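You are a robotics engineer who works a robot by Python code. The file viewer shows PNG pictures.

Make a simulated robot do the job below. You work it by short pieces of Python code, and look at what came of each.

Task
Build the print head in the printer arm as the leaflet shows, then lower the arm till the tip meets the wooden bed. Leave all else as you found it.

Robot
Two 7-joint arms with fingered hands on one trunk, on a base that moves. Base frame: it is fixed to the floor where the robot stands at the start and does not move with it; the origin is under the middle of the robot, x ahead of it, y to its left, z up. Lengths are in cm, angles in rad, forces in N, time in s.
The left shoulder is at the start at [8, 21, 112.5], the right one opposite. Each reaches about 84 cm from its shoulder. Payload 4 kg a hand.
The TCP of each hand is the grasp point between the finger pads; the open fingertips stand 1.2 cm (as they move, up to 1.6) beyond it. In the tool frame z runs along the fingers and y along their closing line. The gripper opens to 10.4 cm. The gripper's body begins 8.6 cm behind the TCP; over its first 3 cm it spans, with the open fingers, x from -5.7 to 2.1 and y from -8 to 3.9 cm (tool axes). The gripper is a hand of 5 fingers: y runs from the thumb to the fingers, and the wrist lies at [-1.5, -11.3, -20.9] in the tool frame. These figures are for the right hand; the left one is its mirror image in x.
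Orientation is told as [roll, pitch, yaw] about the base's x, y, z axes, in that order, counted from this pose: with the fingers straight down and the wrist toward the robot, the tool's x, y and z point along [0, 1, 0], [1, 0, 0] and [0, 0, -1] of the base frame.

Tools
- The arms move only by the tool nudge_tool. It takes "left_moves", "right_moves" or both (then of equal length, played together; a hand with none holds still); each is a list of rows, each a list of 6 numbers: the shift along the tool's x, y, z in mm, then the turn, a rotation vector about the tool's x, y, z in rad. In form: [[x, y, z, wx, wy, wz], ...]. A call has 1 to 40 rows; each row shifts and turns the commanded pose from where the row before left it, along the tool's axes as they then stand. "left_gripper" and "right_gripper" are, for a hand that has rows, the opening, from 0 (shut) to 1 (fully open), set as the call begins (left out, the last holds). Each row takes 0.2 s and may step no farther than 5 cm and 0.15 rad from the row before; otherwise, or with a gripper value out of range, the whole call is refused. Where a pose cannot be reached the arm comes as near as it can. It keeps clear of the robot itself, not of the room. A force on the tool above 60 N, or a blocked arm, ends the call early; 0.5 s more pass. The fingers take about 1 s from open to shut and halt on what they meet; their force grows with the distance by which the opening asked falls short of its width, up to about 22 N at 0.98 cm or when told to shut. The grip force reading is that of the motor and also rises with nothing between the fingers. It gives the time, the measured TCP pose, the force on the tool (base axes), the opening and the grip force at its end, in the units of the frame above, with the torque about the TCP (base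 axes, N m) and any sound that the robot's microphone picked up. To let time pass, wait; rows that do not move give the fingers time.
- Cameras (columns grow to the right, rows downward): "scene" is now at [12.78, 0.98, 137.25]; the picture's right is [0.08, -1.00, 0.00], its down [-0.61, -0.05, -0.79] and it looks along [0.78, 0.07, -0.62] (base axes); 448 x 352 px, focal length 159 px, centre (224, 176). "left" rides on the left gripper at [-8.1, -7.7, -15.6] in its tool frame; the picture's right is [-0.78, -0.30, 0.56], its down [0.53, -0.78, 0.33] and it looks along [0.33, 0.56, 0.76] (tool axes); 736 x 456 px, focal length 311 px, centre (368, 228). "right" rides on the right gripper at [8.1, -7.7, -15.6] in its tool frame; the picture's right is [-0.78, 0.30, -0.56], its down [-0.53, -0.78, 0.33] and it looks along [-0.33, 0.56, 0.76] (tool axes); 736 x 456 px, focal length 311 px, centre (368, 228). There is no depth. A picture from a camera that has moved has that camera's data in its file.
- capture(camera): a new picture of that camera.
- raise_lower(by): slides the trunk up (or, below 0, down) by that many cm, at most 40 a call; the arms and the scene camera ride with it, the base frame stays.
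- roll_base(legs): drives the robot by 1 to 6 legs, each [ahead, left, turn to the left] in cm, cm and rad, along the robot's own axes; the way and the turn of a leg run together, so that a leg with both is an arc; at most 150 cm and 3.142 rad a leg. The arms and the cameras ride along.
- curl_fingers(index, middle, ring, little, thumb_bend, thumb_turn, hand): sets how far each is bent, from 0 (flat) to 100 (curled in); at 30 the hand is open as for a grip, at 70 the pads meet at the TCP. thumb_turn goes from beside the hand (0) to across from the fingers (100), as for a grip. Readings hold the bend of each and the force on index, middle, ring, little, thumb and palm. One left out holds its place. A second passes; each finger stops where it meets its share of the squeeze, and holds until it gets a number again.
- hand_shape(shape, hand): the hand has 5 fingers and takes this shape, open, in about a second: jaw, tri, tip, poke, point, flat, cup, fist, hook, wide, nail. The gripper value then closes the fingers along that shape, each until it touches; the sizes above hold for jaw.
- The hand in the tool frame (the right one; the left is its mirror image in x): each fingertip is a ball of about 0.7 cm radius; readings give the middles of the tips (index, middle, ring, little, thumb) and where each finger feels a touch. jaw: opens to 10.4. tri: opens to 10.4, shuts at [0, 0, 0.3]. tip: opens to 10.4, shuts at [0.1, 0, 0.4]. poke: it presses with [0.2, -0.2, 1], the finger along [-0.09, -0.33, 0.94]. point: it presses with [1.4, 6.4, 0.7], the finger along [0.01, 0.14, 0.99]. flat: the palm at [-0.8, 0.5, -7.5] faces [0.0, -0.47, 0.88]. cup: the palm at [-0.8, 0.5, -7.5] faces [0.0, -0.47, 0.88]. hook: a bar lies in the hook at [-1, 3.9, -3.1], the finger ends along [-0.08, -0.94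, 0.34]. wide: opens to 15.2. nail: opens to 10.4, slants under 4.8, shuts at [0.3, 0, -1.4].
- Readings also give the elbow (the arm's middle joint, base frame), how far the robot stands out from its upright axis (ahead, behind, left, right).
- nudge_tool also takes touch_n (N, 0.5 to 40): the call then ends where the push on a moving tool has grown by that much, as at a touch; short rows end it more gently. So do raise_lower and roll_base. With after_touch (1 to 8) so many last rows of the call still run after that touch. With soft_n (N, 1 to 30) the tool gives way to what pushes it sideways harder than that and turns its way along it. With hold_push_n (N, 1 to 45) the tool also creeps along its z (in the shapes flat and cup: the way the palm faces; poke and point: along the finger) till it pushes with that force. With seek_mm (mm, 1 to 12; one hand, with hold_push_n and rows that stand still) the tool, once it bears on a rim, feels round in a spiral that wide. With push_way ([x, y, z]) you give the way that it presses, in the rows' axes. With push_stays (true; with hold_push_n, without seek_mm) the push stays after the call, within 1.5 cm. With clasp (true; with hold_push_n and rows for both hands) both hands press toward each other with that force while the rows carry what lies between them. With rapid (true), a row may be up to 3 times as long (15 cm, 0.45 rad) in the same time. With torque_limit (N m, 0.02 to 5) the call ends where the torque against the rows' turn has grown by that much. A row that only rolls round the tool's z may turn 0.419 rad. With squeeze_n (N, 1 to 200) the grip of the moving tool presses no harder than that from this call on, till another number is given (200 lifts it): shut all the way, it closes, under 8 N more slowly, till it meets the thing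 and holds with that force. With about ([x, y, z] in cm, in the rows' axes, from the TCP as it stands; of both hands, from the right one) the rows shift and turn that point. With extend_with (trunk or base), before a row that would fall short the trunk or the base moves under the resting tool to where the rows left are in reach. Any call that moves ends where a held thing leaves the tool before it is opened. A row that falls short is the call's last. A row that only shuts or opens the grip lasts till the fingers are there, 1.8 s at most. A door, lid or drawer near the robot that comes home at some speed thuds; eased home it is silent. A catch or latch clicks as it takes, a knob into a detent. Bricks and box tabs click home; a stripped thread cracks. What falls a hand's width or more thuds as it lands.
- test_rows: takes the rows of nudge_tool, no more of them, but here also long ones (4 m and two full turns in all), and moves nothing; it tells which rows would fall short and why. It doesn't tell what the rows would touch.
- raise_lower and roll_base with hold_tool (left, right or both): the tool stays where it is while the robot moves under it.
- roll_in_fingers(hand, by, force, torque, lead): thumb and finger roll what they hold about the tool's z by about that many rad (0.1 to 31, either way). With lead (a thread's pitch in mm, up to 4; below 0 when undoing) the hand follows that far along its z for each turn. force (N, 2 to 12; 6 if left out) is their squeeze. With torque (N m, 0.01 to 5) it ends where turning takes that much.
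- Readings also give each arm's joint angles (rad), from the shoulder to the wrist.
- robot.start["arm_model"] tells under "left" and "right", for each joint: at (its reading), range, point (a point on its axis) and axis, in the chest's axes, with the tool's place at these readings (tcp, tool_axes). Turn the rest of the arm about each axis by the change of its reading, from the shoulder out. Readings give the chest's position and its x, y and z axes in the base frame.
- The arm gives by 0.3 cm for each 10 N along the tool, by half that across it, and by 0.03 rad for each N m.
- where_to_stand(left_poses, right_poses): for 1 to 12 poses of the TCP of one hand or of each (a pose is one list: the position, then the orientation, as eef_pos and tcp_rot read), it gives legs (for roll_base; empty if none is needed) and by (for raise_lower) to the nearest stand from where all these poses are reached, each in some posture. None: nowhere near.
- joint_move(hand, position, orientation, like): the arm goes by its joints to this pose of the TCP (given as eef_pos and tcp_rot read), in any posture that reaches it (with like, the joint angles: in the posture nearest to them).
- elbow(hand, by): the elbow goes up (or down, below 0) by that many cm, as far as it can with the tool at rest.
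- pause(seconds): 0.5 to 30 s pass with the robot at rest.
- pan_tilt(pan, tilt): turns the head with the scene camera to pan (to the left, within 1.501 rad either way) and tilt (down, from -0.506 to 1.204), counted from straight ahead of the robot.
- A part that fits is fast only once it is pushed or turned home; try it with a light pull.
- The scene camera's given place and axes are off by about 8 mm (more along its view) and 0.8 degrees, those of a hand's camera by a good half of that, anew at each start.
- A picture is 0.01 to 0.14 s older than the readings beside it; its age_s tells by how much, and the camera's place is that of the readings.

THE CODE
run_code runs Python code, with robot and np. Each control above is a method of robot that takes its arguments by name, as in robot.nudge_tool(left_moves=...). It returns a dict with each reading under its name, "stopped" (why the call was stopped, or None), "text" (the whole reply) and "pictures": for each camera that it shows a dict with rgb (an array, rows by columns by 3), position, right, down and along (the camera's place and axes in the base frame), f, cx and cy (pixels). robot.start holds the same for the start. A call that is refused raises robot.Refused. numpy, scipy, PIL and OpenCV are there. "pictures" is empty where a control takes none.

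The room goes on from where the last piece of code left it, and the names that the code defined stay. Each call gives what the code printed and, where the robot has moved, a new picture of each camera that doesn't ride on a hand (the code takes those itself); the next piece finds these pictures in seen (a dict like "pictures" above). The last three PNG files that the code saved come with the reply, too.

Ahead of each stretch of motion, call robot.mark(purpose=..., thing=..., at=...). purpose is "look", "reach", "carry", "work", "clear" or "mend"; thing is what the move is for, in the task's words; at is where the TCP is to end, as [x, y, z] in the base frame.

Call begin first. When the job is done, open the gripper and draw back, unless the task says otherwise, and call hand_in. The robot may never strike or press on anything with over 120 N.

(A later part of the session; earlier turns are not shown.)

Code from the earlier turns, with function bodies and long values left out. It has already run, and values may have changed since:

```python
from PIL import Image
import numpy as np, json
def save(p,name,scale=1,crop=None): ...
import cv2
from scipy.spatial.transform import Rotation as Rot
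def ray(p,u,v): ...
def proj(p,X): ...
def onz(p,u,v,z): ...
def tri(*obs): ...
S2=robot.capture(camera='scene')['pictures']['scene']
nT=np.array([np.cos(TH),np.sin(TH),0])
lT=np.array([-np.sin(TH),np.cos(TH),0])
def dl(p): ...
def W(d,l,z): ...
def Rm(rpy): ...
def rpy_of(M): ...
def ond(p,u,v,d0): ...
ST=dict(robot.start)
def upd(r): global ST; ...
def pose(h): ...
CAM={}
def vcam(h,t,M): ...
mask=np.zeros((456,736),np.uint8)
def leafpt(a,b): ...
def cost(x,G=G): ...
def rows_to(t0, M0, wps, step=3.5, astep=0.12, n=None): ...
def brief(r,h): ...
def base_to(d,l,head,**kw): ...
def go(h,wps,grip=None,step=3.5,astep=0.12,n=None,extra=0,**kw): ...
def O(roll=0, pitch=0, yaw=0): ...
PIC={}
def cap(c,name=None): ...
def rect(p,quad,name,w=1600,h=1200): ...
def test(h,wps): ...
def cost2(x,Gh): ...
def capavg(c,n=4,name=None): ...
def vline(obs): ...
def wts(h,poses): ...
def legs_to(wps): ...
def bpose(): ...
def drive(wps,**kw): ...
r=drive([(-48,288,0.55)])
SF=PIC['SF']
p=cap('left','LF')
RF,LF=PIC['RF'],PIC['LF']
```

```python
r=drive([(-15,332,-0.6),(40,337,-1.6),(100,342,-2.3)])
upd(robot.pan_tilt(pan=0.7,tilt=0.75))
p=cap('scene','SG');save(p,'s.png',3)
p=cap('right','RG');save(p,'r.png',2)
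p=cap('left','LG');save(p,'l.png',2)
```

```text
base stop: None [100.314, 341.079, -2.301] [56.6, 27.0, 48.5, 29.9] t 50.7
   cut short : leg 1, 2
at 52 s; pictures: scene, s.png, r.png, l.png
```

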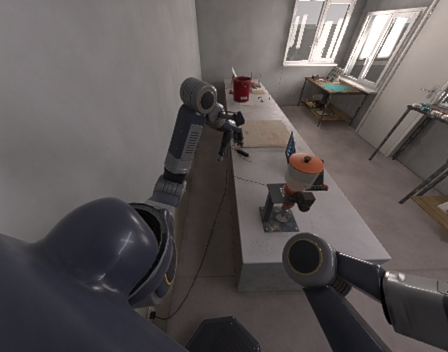

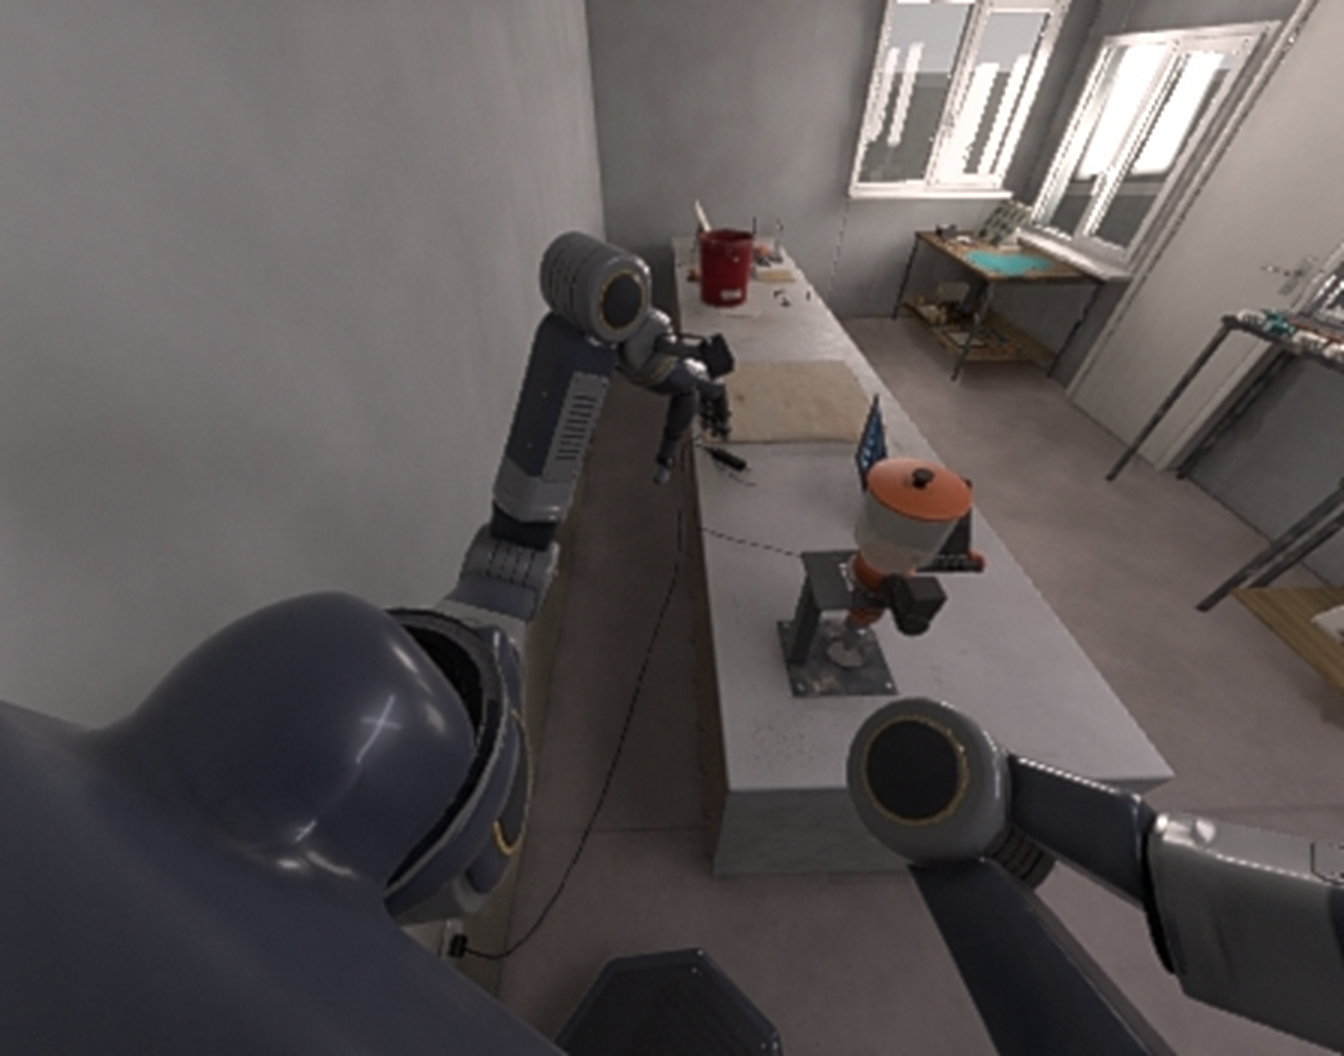

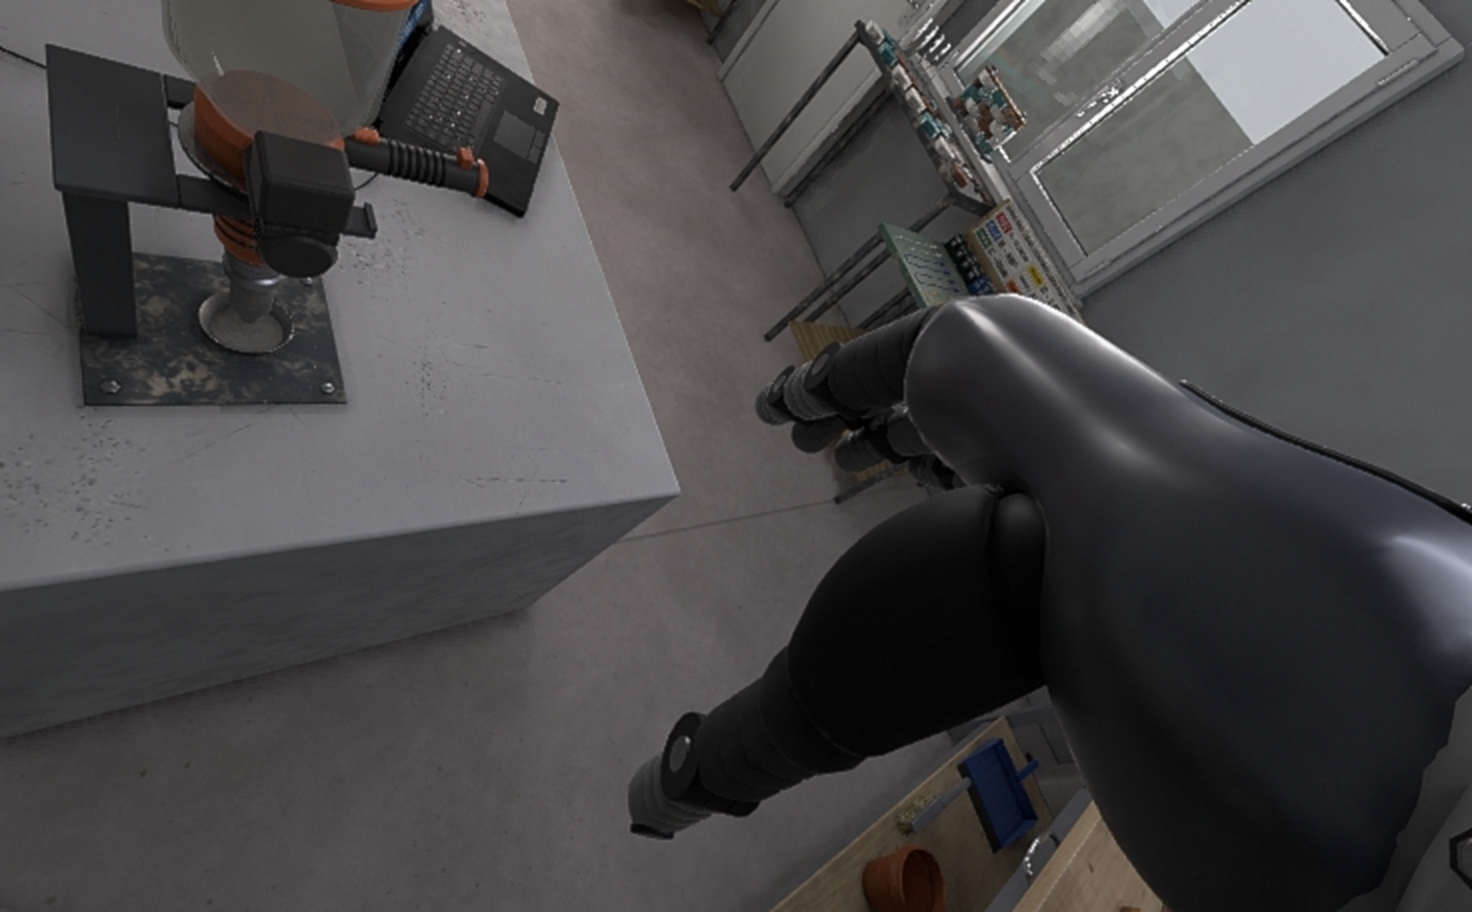

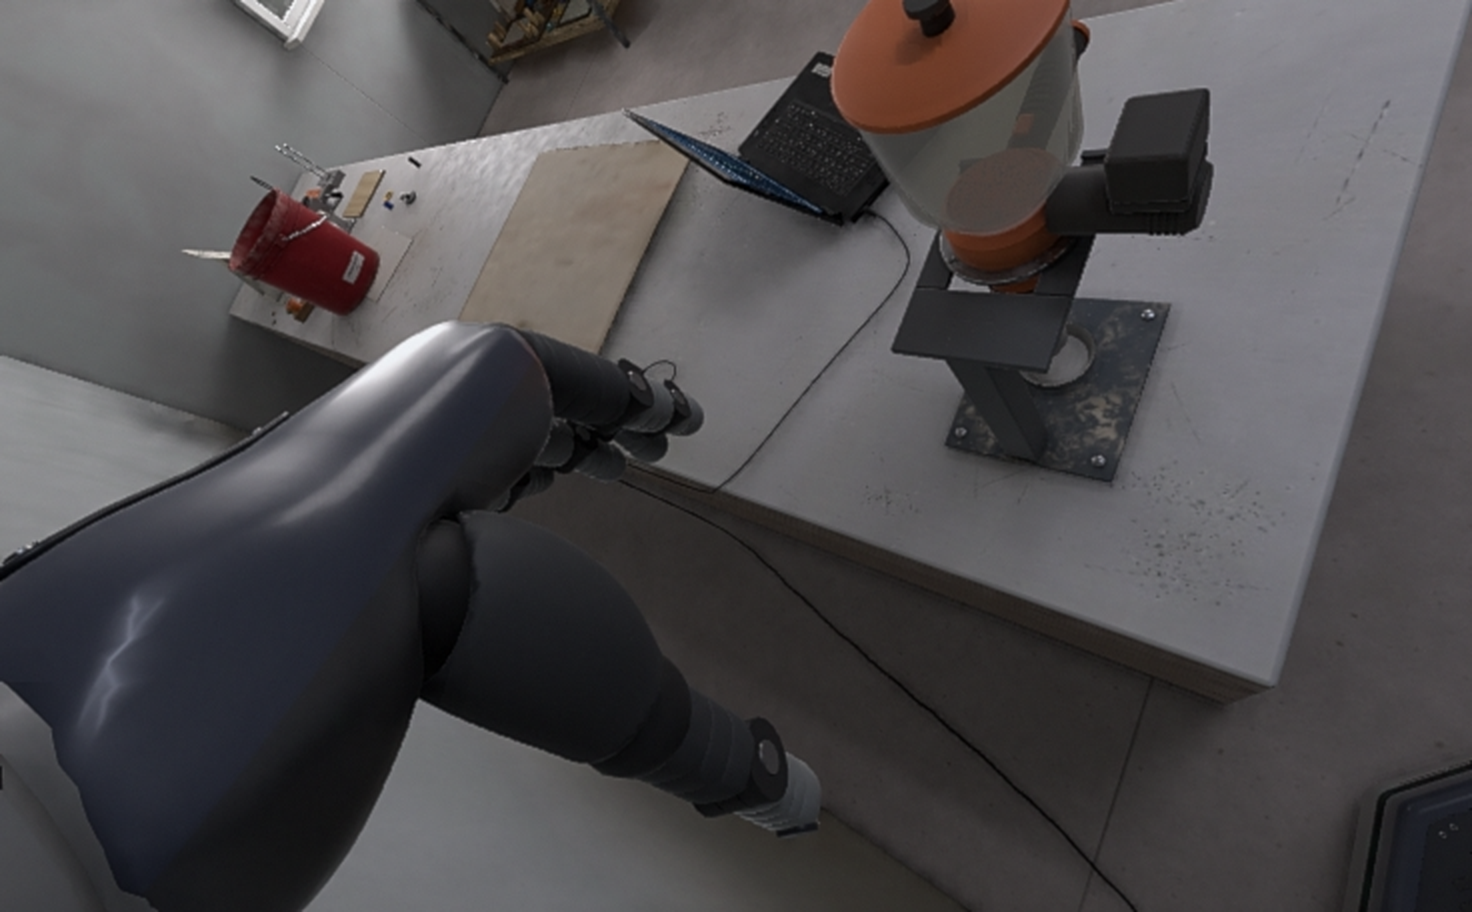

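```python
SG,RG,LG=PIC['SG'],PIC['RG'],PIC['LG']
print('LG top',[dl(onz(LG,u/2,v/2,69.8)) for u,v in [(1278,686),(718,490),(362,365),(230,314)]],'foot',dl(onz(LG,1228/2,704/2,0)))
print('LG wall',[dl(onz(LG,u/2,v/2,0)) for u,v in [(825,810),(965,908)]])
print('LG cord',[dl(onz(LG,u/2,v/2,0)) for u,v in [(1135,908),(1000,778),(870,660),(745,548),(690,510)]])
print('SG',[dl(onz(SG,u/3,v/3,0)) for u,v in [(714,873),(505,950),(530,780),(570,520),(575,860),(625,735),(675,580)]],dl(onz(SG,727/3,790/3,69.8)),dl(onz(SG,673/3,238/3,69.8)))
print('knob',dl(tri((SG,923/3,472/3),(LG,928/2,5/2),(S2,430/3,314/3))[0]))
print(dl(ST['left_eef_pos']),dl(ST['right_eef_pos']),dl(ST['left_elbow']),dl(ST['right_elbow']))
print('socket',dl(ond(SG,456/3,942/3,144)))
save(LG,'a.png',7,(85,60,230,175))
```

```text
LG top [array([ 85.8 , 297.91,  69.8 ]), array([ 86.3 , 224.93,  69.8 ]), array([87.3 , 58.25, 69.8 ]), array([  86.12, -144.87,   69.8 ])] foot [ 85.98 296.96   0.  ]
LG wall [array([142.82, 234.15,   0.  ]), array([142.69, 267.76,   0.  ])]
LG cord [array([125.57, 292.81,   0.  ]), array([117.02, 266.26,   0.  ]), array([107.23, 231.69,   0.  ]), array([ 94.18, 184.4 ,   0.  ]), array([ 89.9 , 158.61,   0.  ])]
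SG [array([ 84.98, 297.68,   0.  ]), array([141.26, 312.72,   0.  ]), array([142.55, 271.02,   0.  ]), array([145.53, 144.98,   0.  ]), array([125.29, 293.38,   0.  ]), array([112.25, 257.25,   0.  ]), array([ 92.52, 187.22,   0.  ])] [ 86.77 298.35  69.8 ] [  84.02 -126.56   69.8 ]
knob [ 55.27 268.04 119.92]
[ 93.63 281.31 134.66] [ 55.23 323.01 136.16] [114.59 294.57 128.67] [ 80.49 320.01 135.38]
socket [144.   314.23  30.97]
at 52 s; pictures: a.png
```

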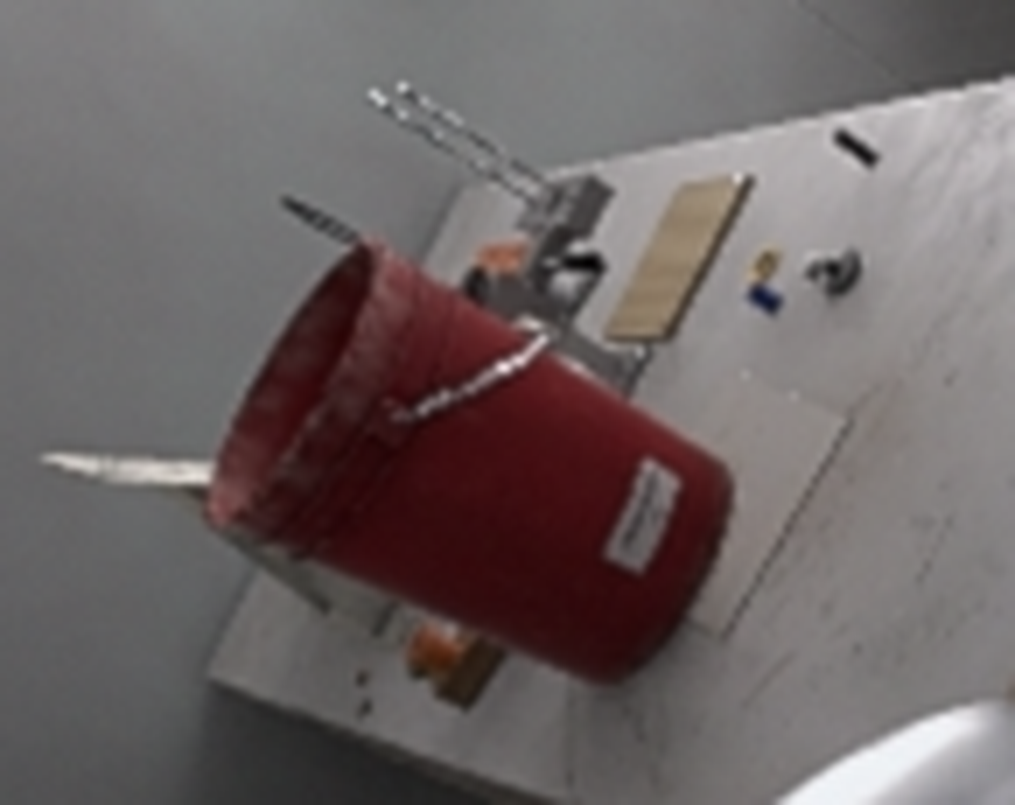

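```python
HL=-0.75*np.pi
robot.mark(purpose='reach',thing='far print head parts',at=list(W(100,240,135)))
r=drive([(114.3,332,HL)])
r=drive([(114.3,312,HL)])
p=cap('left','LH');save(p,'l.png',2)
p=cap('scene','SH');save(p,'s.png',3)
```

```text
base stop: None [113.778, 332.148, -2.355] [56.6, 27.0, 48.6, 29.7] t 54.2
base stop: None [114.626, 311.856, -2.356] [57.0, 27.0, 49.0, 29.3] t 55.7
at 56 s; pictures: scene, l.png, s.png
```

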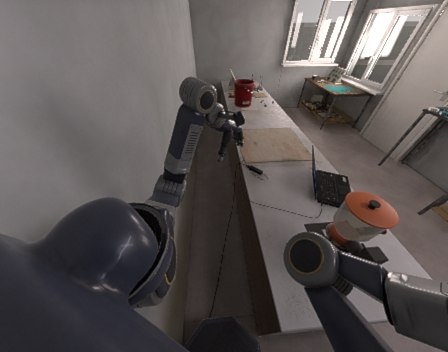

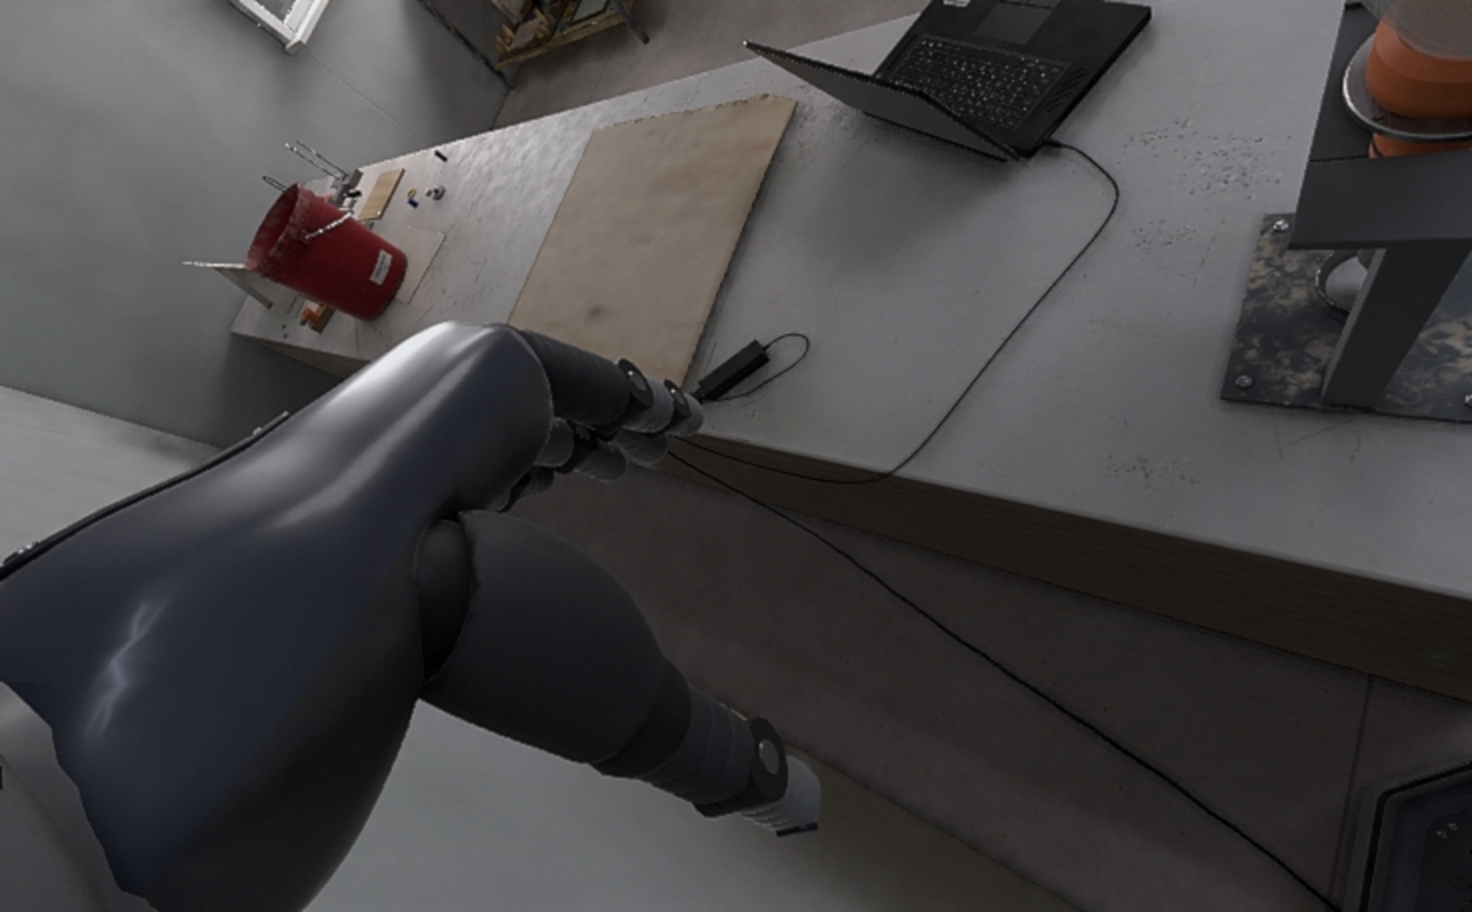

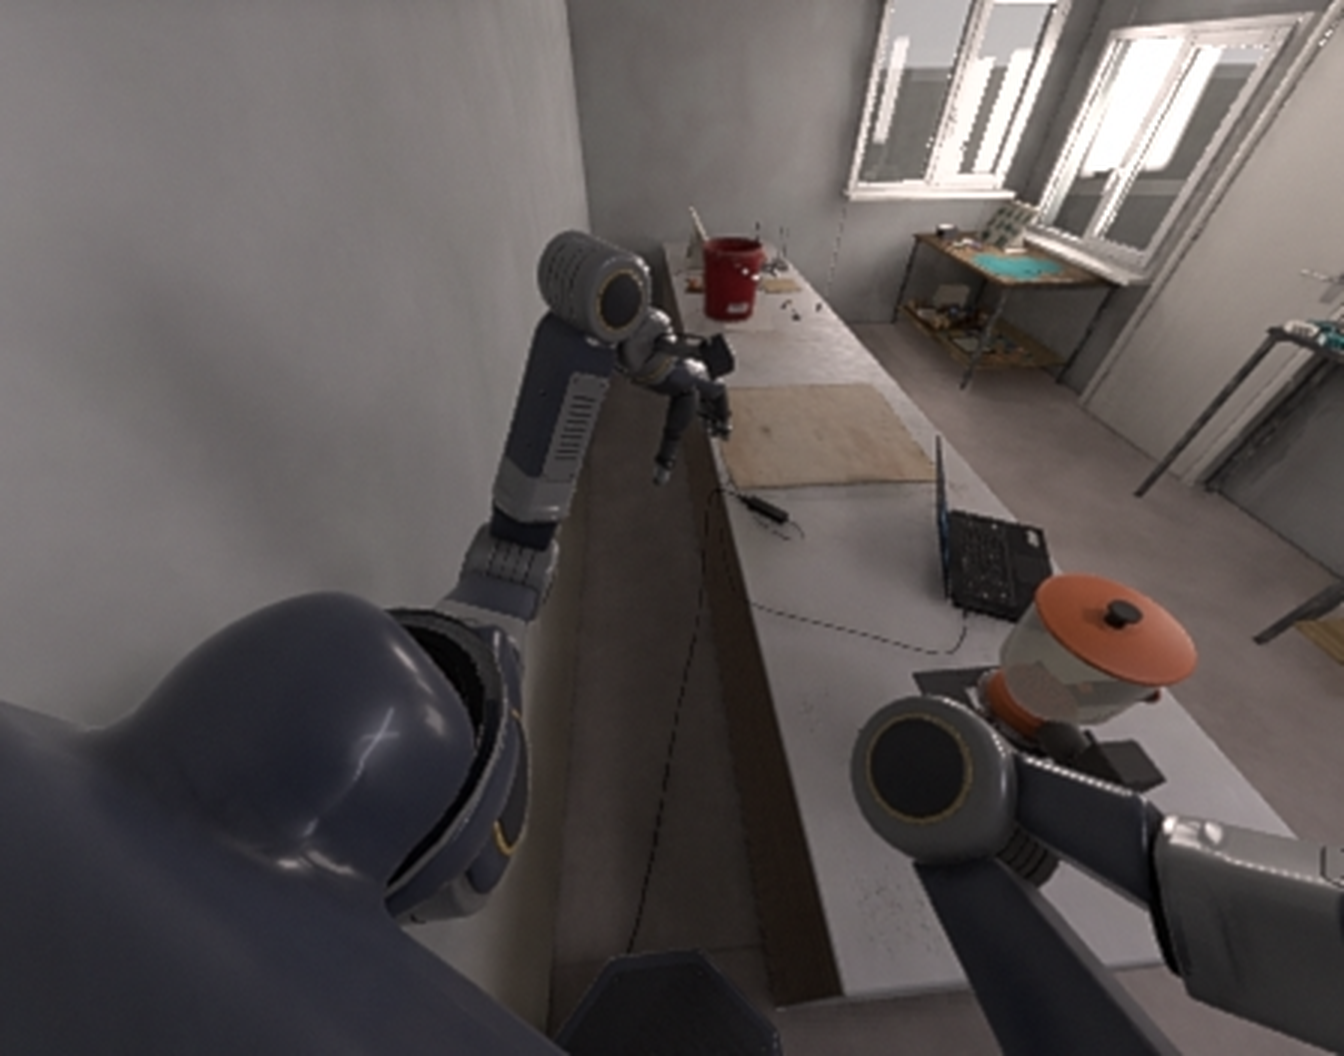

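```python
LH,SH=PIC['LH'],PIC['SH']
print('LH top',[dl(onz(LH,u/2,v/2,69.8)) for u,v in [(1470,600),(890,475),(370,362)]],'foot',[dl(onz(LH,u/2,v/2,0)) for u,v in [(1470,702),(1000,575)]])
print('LH wall',[dl(onz(LH,u/2,v/2,0)) for u,v in [(790,742),(1080,908),(700,692)]])
cLH=[(1335,910),(1200,805),(1050,700),(930,615),(820,537),(740,493),(672,453)]
cLG=[(1135,908),(1000,778),(870,660),(745,548),(690,510),(620,480)]
cSH=[(630,950),(660,820),(690,660),(706,560),(711,497)]
def curve_tri(p1,c1,p2,c2):
    c2=np.array(c2,float);tt=np.linspace(0,len(c2)-1,400);c2=np.c_[np.interp(tt,range(len(c2)),c2[:,0]),np.interp(tt,range(len(c2)),c2[:,1])]
    for u,v in c1:
        best=min((tri((p1,u,v),(p2,a,b)) for a,b in c2),key=lambda x:x[1][0]);print(dl(best[0]),best[1])
curve_tri(LH,np.array(cLH)/2,LG,np.array(cLG)/2)
print([dl(onz(LH,u/2,v/2,0)) for u,v in cLH])
print([dl(onz(SH,u/3,v/3,0)) for u,v in cSH])
print('SH',[dl(onz(SH,u/3,v/3,0)) for u,v in [(550,1030),(570,750),(779,1008)]],[dl(onz(SH,u/3,v/3,z))-bpose()*[1,1,0] for z in(10,15) for u,v in [(557,1037),(779,1033)]])
```

```text
LH top [array([ 85.86, 280.05,  69.8 ]), array([ 85.92, 225.22,  69.8 ]), array([85.79, 36.61, 69.8 ])] foot [array([ 85.56, 296.36,   0.  ]), array([ 87.06, 225.26,   0.  ])]
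LH wall [array([142.06, 189.08,   0.  ]), array([142.01, 254.62,   0.  ]), array([142.45, 158.16,   0.  ])]
[122.55 285.79   3.4 ] [0.01, 0.01]
[115.75 267.57   7.83] [0.02, 0.02]
[108.76 242.28   6.9 ] [0.01, 0.01]
[101.04 215.74   8.48] [0.02, 0.02]
[ 92.51 188.31  17.69] [0.03, 0.03]
[ 90.4  178.35  40.42] [0.02, 0.02]
[ 87.36 152.9   33.15] [5.19, 5.19]
[array([122.96, 286.3 ,   0.  ]), array([116.38, 267.81,   0.  ]), array([108.96, 241.27,   0.  ]), array([100.82, 212.89,   0.  ]), array([ 90.87, 178.27,   0.  ]), array([ 85.21, 147.06,   0.  ]), array([ 78.34, 113.5 ,   0.  ])]
[array([121.47, 284.17,   0.  ]), array([111.79, 254.81,   0.  ]), array([ 96.68, 200.57,   0.  ]), array([ 83.48, 148.42,   0.  ]), array([ 74.7 , 102.68,   0.  ])]
SH [array([140.82, 297.09,   0.  ]), array([140.92, 231.44,   0.  ]), array([ 85.19, 297.82,   0.  ])] [array([ 22.77, -13.41,  10.  ]), array([-26.89, -10.05,  10.  ]), array([ 21.94, -13.37,  15.  ]), array([-26.12, -10.12,  15.  ])]
at 56 s; pictures: none, as the robot has not moved
```

```python
DL=114.1
for l in (295,275,250):
    r=drive([(DL,l,HL)])
    if r['stopped']: break
p=cap('left','LI');save(p,'l.png',2)
```

```text
base stop: None [114.366, 294.829, -2.346] [56.8, 27.0, 48.6, 29.8] t 57.8
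base stop: None [113.902, 274.771, -2.364] [56.8, 27.0, 48.6, 29.8] t 60.0
base stop: None [114.233, 250.071, -2.352] [56.9, 27.0, 48.6, 29.8] t 62.4
at 62 s; pictures: scene, l.png
```

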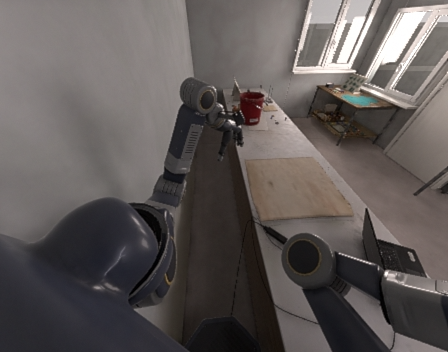

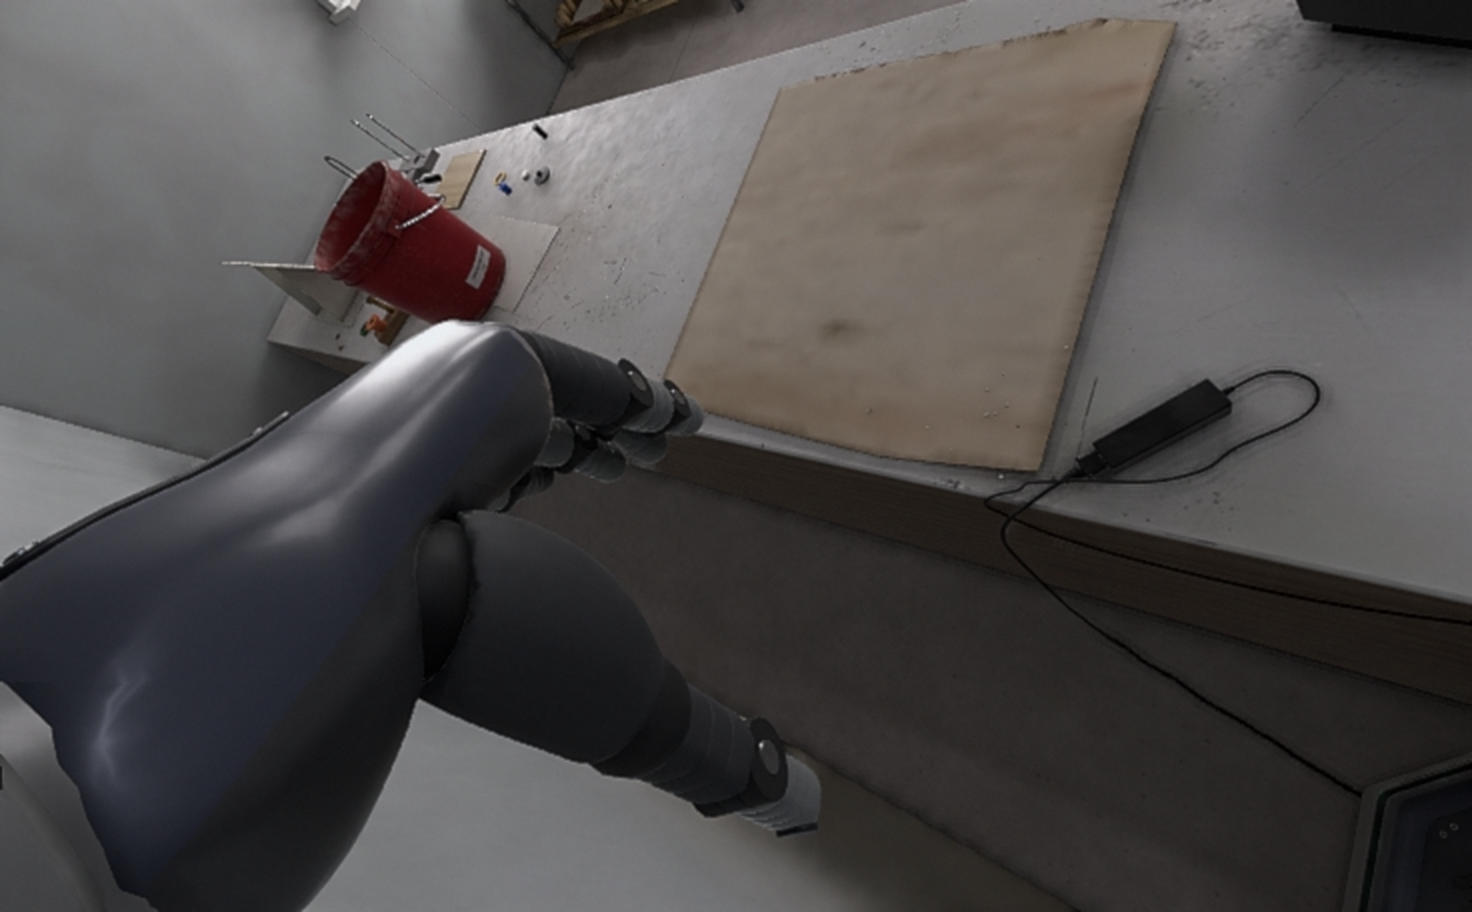

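```python
LI=PIC['LI']
print('brick',dl(onz(LH,735/2,370/2,72)),dl(onz(LI,1160/2,425/2,72)))
print('lane',dl(onz(LI,1470/2,600/2,69.8)),dl(onz(LI,1080/2,908/2,0)))
for l in (220,190,160,130,100):
    r=drive([(DL,l,HL)])
    if r['stopped']: break
p=cap('left','LJ');save(p,'l.png',2)
```

```text
brick [ 73.89 192.38  72.  ] [ 73.93 193.25  72.  ]
lane [ 85.5  218.08  69.8 ] [141.77 192.74   0.  ]
base stop: None [113.689, 219.261, -2.35] [56.8, 27.0, 48.6, 29.8] t 65.0
base stop: None [114.073, 189.907, -2.358] [56.8, 27.0, 48.6, 29.8] t 67.7
base stop: None [114.175, 160.168, -2.354] [56.8, 27.0, 48.6, 29.8] t 70.3
base stop: None [114.778, 129.687, -2.355] [56.8, 27.0, 48.6, 29.8] t 73.0
base stop: None [114.32, 100.392, -2.352] [56.8, 27.0, 48.6, 29.8] t 75.6
at 76 s; pictures: scene, l.png
```

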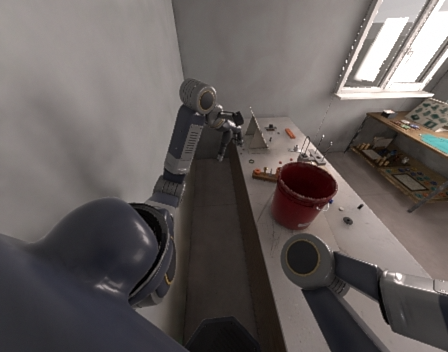

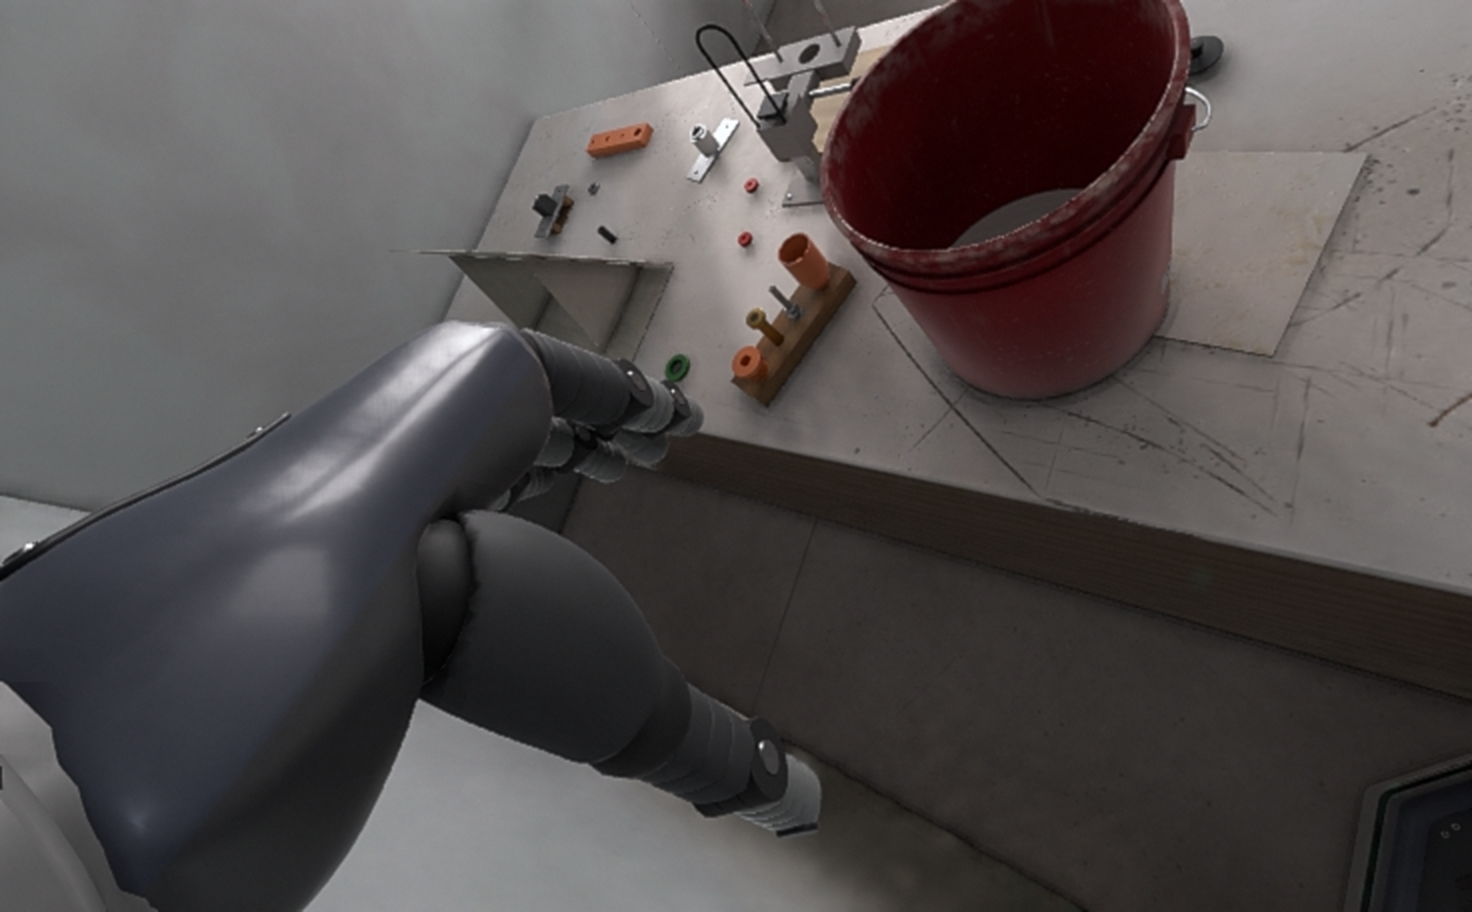

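```python
LJ=PIC['LJ']
print('lane',dl(onz(LJ,1470/2,595/2,69.8)),dl(onz(LJ,1080/2,908/2,0)),dl(onz(LJ,790/2,742/2,0)))
for i,l in enumerate((70,40,10,-20)):
    r=drive([(DL,l,HL)])
    cap('left','LK%d'%i);cap('right','RK%d'%i)
    if r['stopped']: break
save(PIC['LK2'],'a.png',2);save(PIC['LK3'],'b.png',2);save(PIC['RK3'],'c.png',2)
for k,p in PIC.items():
    if 'tcp' in p:
        t,M=p['tcp'];A=np.array([p['right'],p['down'],p['along']]).T
        h='left' if k[0]=='L' else 'right'
        print(k,M.T@(p['position']-t),np.round(Rot.from_matrix((M.T@A)@CAM[h]['R'].T).as_rotvec(),4).tolist())
```

```text
lane [85.4  68.72 69.8 ] [142.18  43.11   0.  ] [142.07 -22.54   0.  ]
base stop: None [113.243, 70.271, -2.357] [56.9, 27.0, 48.5, 29.8] t 78.2
base stop: None [113.983, 40.07, -2.366] [56.8, 27.0, 48.5, 29.8] t 80.9
base stop: None [114.055, 10.107, -2.354] [56.9, 27.0, 48.5, 29.8] t 83.5
base stop: None [114.141, -19.359, -2.357] [56.9, 27.0, 48.5, 29.8] t 86.2
RA [  8.09  -7.54 -15.61] [-0.0033, 0.0023, -0.0019]
LA [ -7.9   -7.98 -15.37] [0.0007, -0.0013, -0.0012]
RB [  8.22  -7.72 -15.59] [-0.0023, 0.0007, -0.0003]
RC [  7.98  -7.68 -15.62] [0.0012, 0.0033, -0.0003]
RE [  8.12  -7.68 -15.81] [0.0003, 0.0024, -0.001]
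RF [  8.08  -7.57 -15.61] [-0.0017, 0.0015, -0.0017]
LF [ -7.96  -7.75 -15.47] [-0.0016, -0.0018, -0.0003]
RG [  8.18  -7.69 -15.55] [-0.0017, 0.0001, -0.0005]
LG [ -8.2  -7.7 -15.4] [-0.0001, -0.0015, 0.001]
LH [ -8.29  -7.82 -15.61] [-0.0032, -0.0011, -0.0023]
LI [ -8.06  -7.8  -15.39] [0.0008, -0.0032, 0.0006]
LJ [ -8.13  -7.6  -15.61] [0.0017, 0.0005, -0.0015]
LK0 [ -8.31  -7.78 -15.43] [0.0001, -0.0002, -0.0029]
RK0 [  8.16  -7.72 -15.5 ] [-0.0023, 0.0017, -0.0014]
LK1 [ -8.3   -7.66 -15.43] [0.0003, 0.0019, -0.0013]
RK1 [  8.39  -7.84 -15.67] [-0.0024, 0.0008, -0.0011]
LK2 [ -8.13  -7.71 -15.44] [-0.0002, 0.0004, 0.0009]
RK2 [  8.28  -7.75 -15.55] [-0.0025, 0.0031, -0.0019]
LK3 [ -8.14  -7.86 -15.59] [0.0002, -0.0016, 0.0012]
RK3 [  8.14  -7.77 -15.65] [-0.0022, 0.0013, 0.0003]
at 86 s; pictures: scene, a.png, b.png, c.png
```

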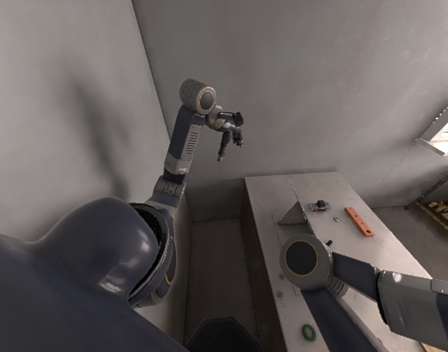

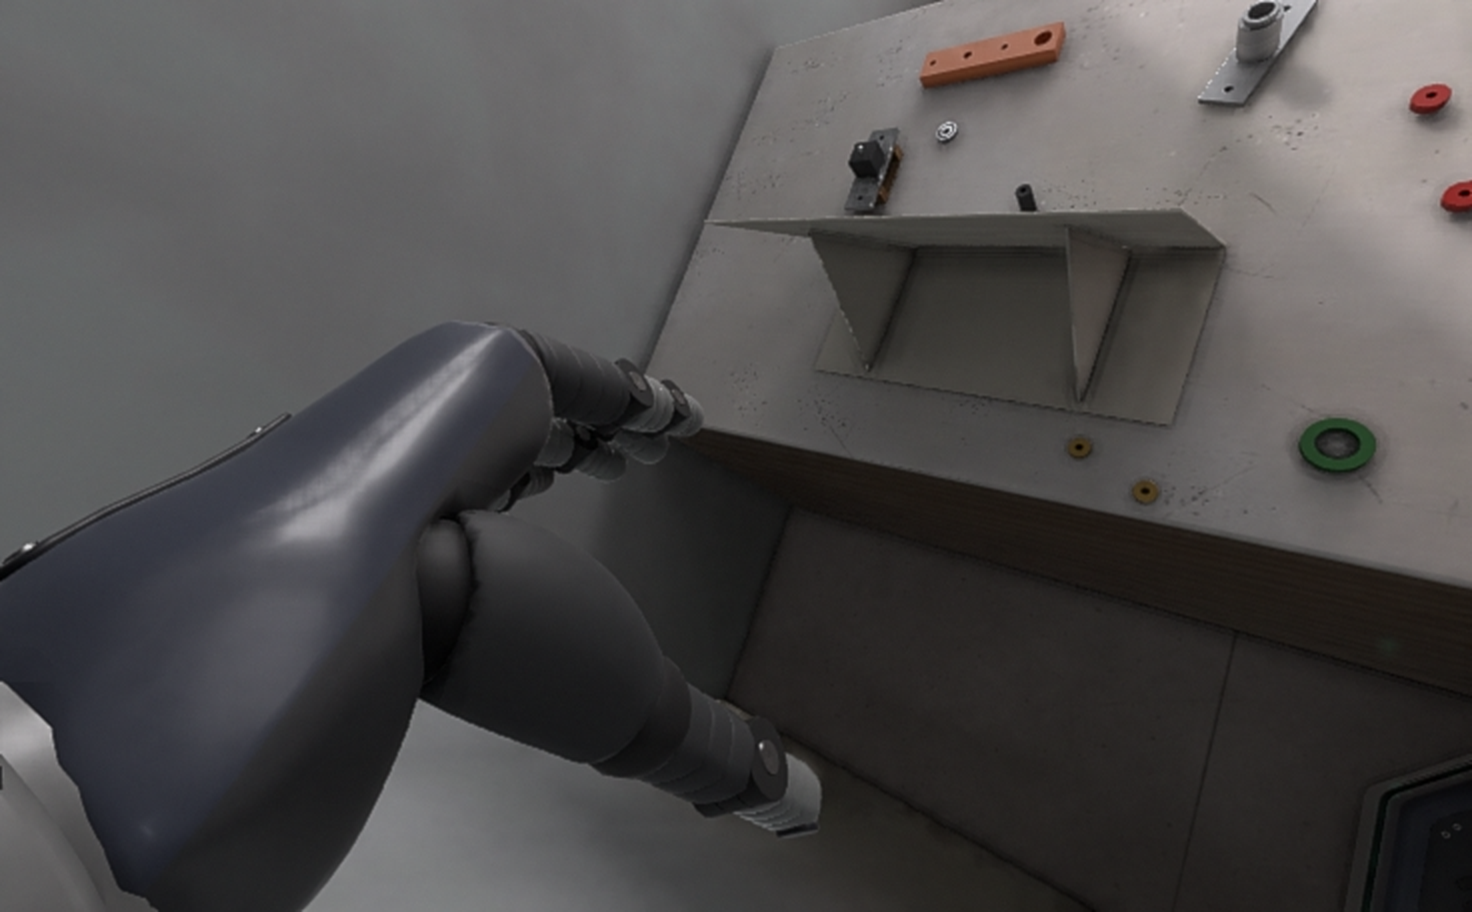

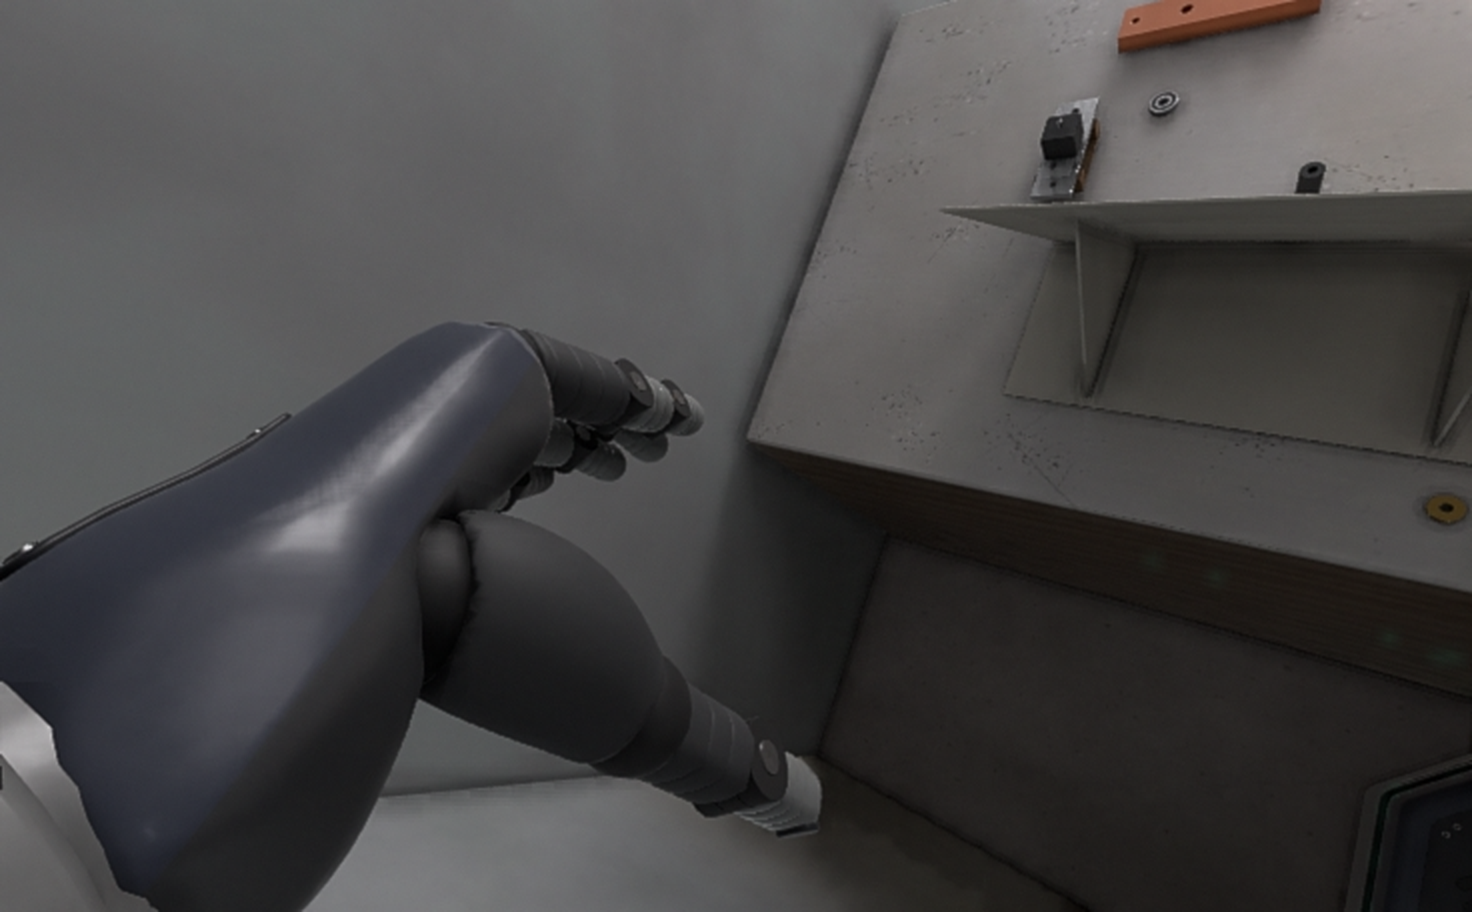

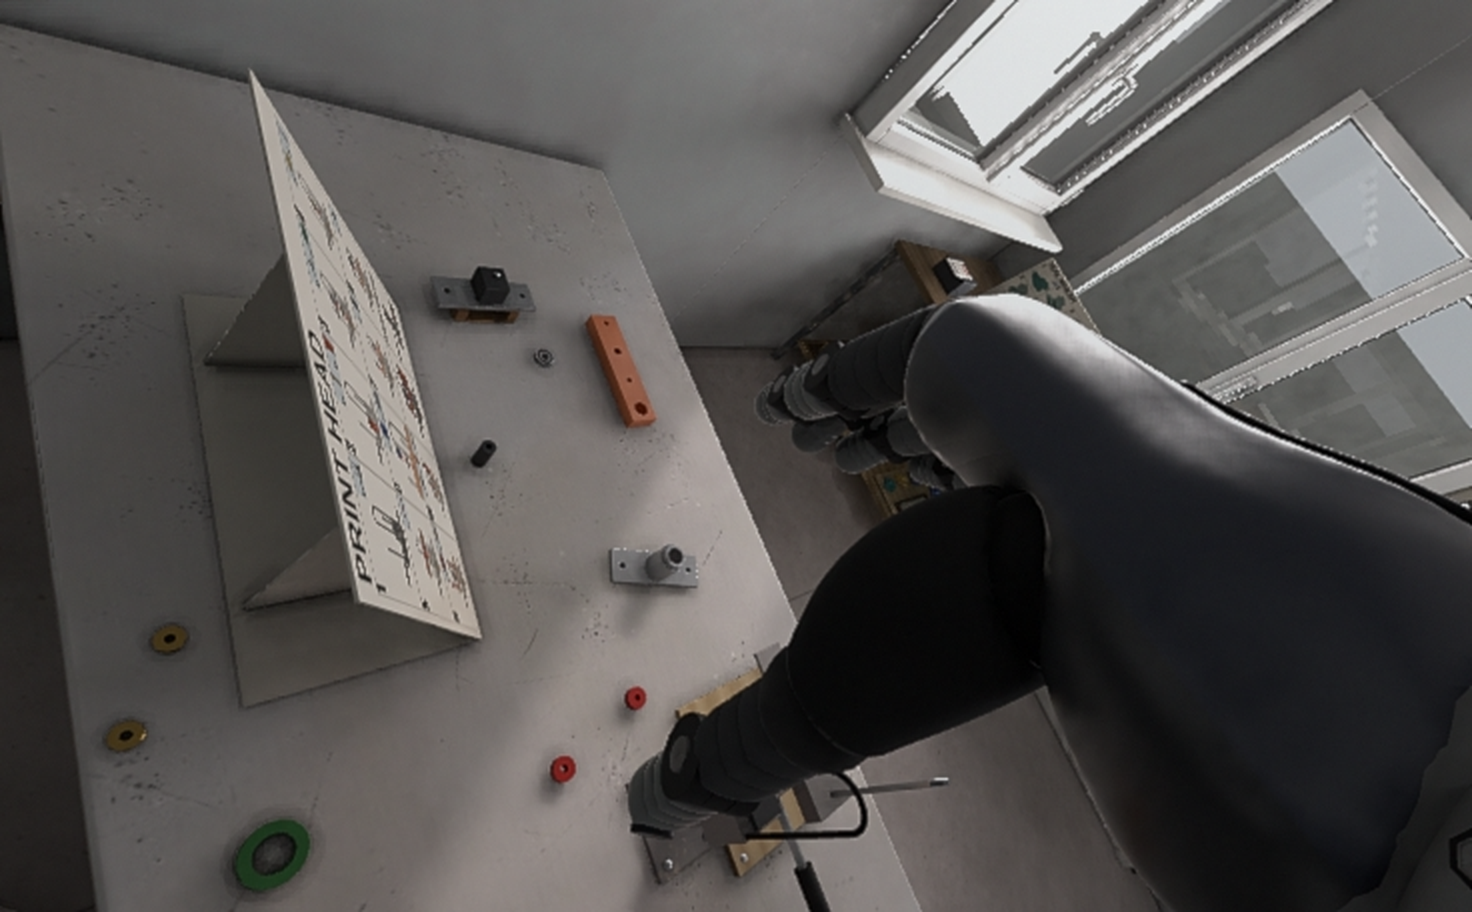

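```python
ZT=69.8
maskR=cv2.dilate(mask,np.ones((15,15),np.uint8)); maskL=cv2.dilate(mask[:,::-1].copy(),np.ones((21,21),np.uint8))
def ortho(p,h,z=ZT,dr=(0,85),lr=(-135,60),s=8):
    ds=np.arange(dr[1],dr[0],-1/s);ls=np.arange(lr[1],lr[0],-1/s)
    D,Lg=np.meshgrid(ds,ls,indexing='ij')
    X=(D[...,None]+48.2)*nT+Lg[...,None]*lT+np.array([0,0,z])
    d=X-p['position'];zz=d@p['along']
    u=p['cx']+p['f']*(d@p['right'])/zz-0.5;v=p['cy']+p['f']*(d@p['down'])/zz-0.5
    u[zz<1]=-99
    u=u.astype(np.float32);v=v.astype(np.float32)
    im=cv2.remap(np.asarray(p['rgb']),u,v,cv2.INTER_CUBIC)
    m=1-(maskL if h=='left' else maskR) if h else np.ones(im.shape[:2],np.uint8)
    ok=cv2.remap(m,u,v,cv2.INTER_NEAREST)
    rng=np.linalg.norm(d,axis=2); res=rng**2/np.abs(d[...,2])/p['f']*(zz/rng)
    return im,ok,res
def hand_of(k): return 'left' if k[0]=='L' else 'right'
ims=[]
for k in ['R','RC','RK3','LK2','LA','L','RK2','LK1']:
    im,ok,res=ortho(PIC[k],hand_of(k),s=4);im=(im*ok[...,None]);cv2.putText(im,k,(5,20),0,0.7,(255,255,0),2);ims.append(im)
Image.fromarray(np.vstack([np.hstack(ims[i:i+2]) for i in range(0,8,2)])).save('a.png')
save(PIC['RK2'],'b.png',2);save(PIC['LK1'],'c.png',2)
```

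```text
at 86 s; pictures: a.png, b.png, c.png
```

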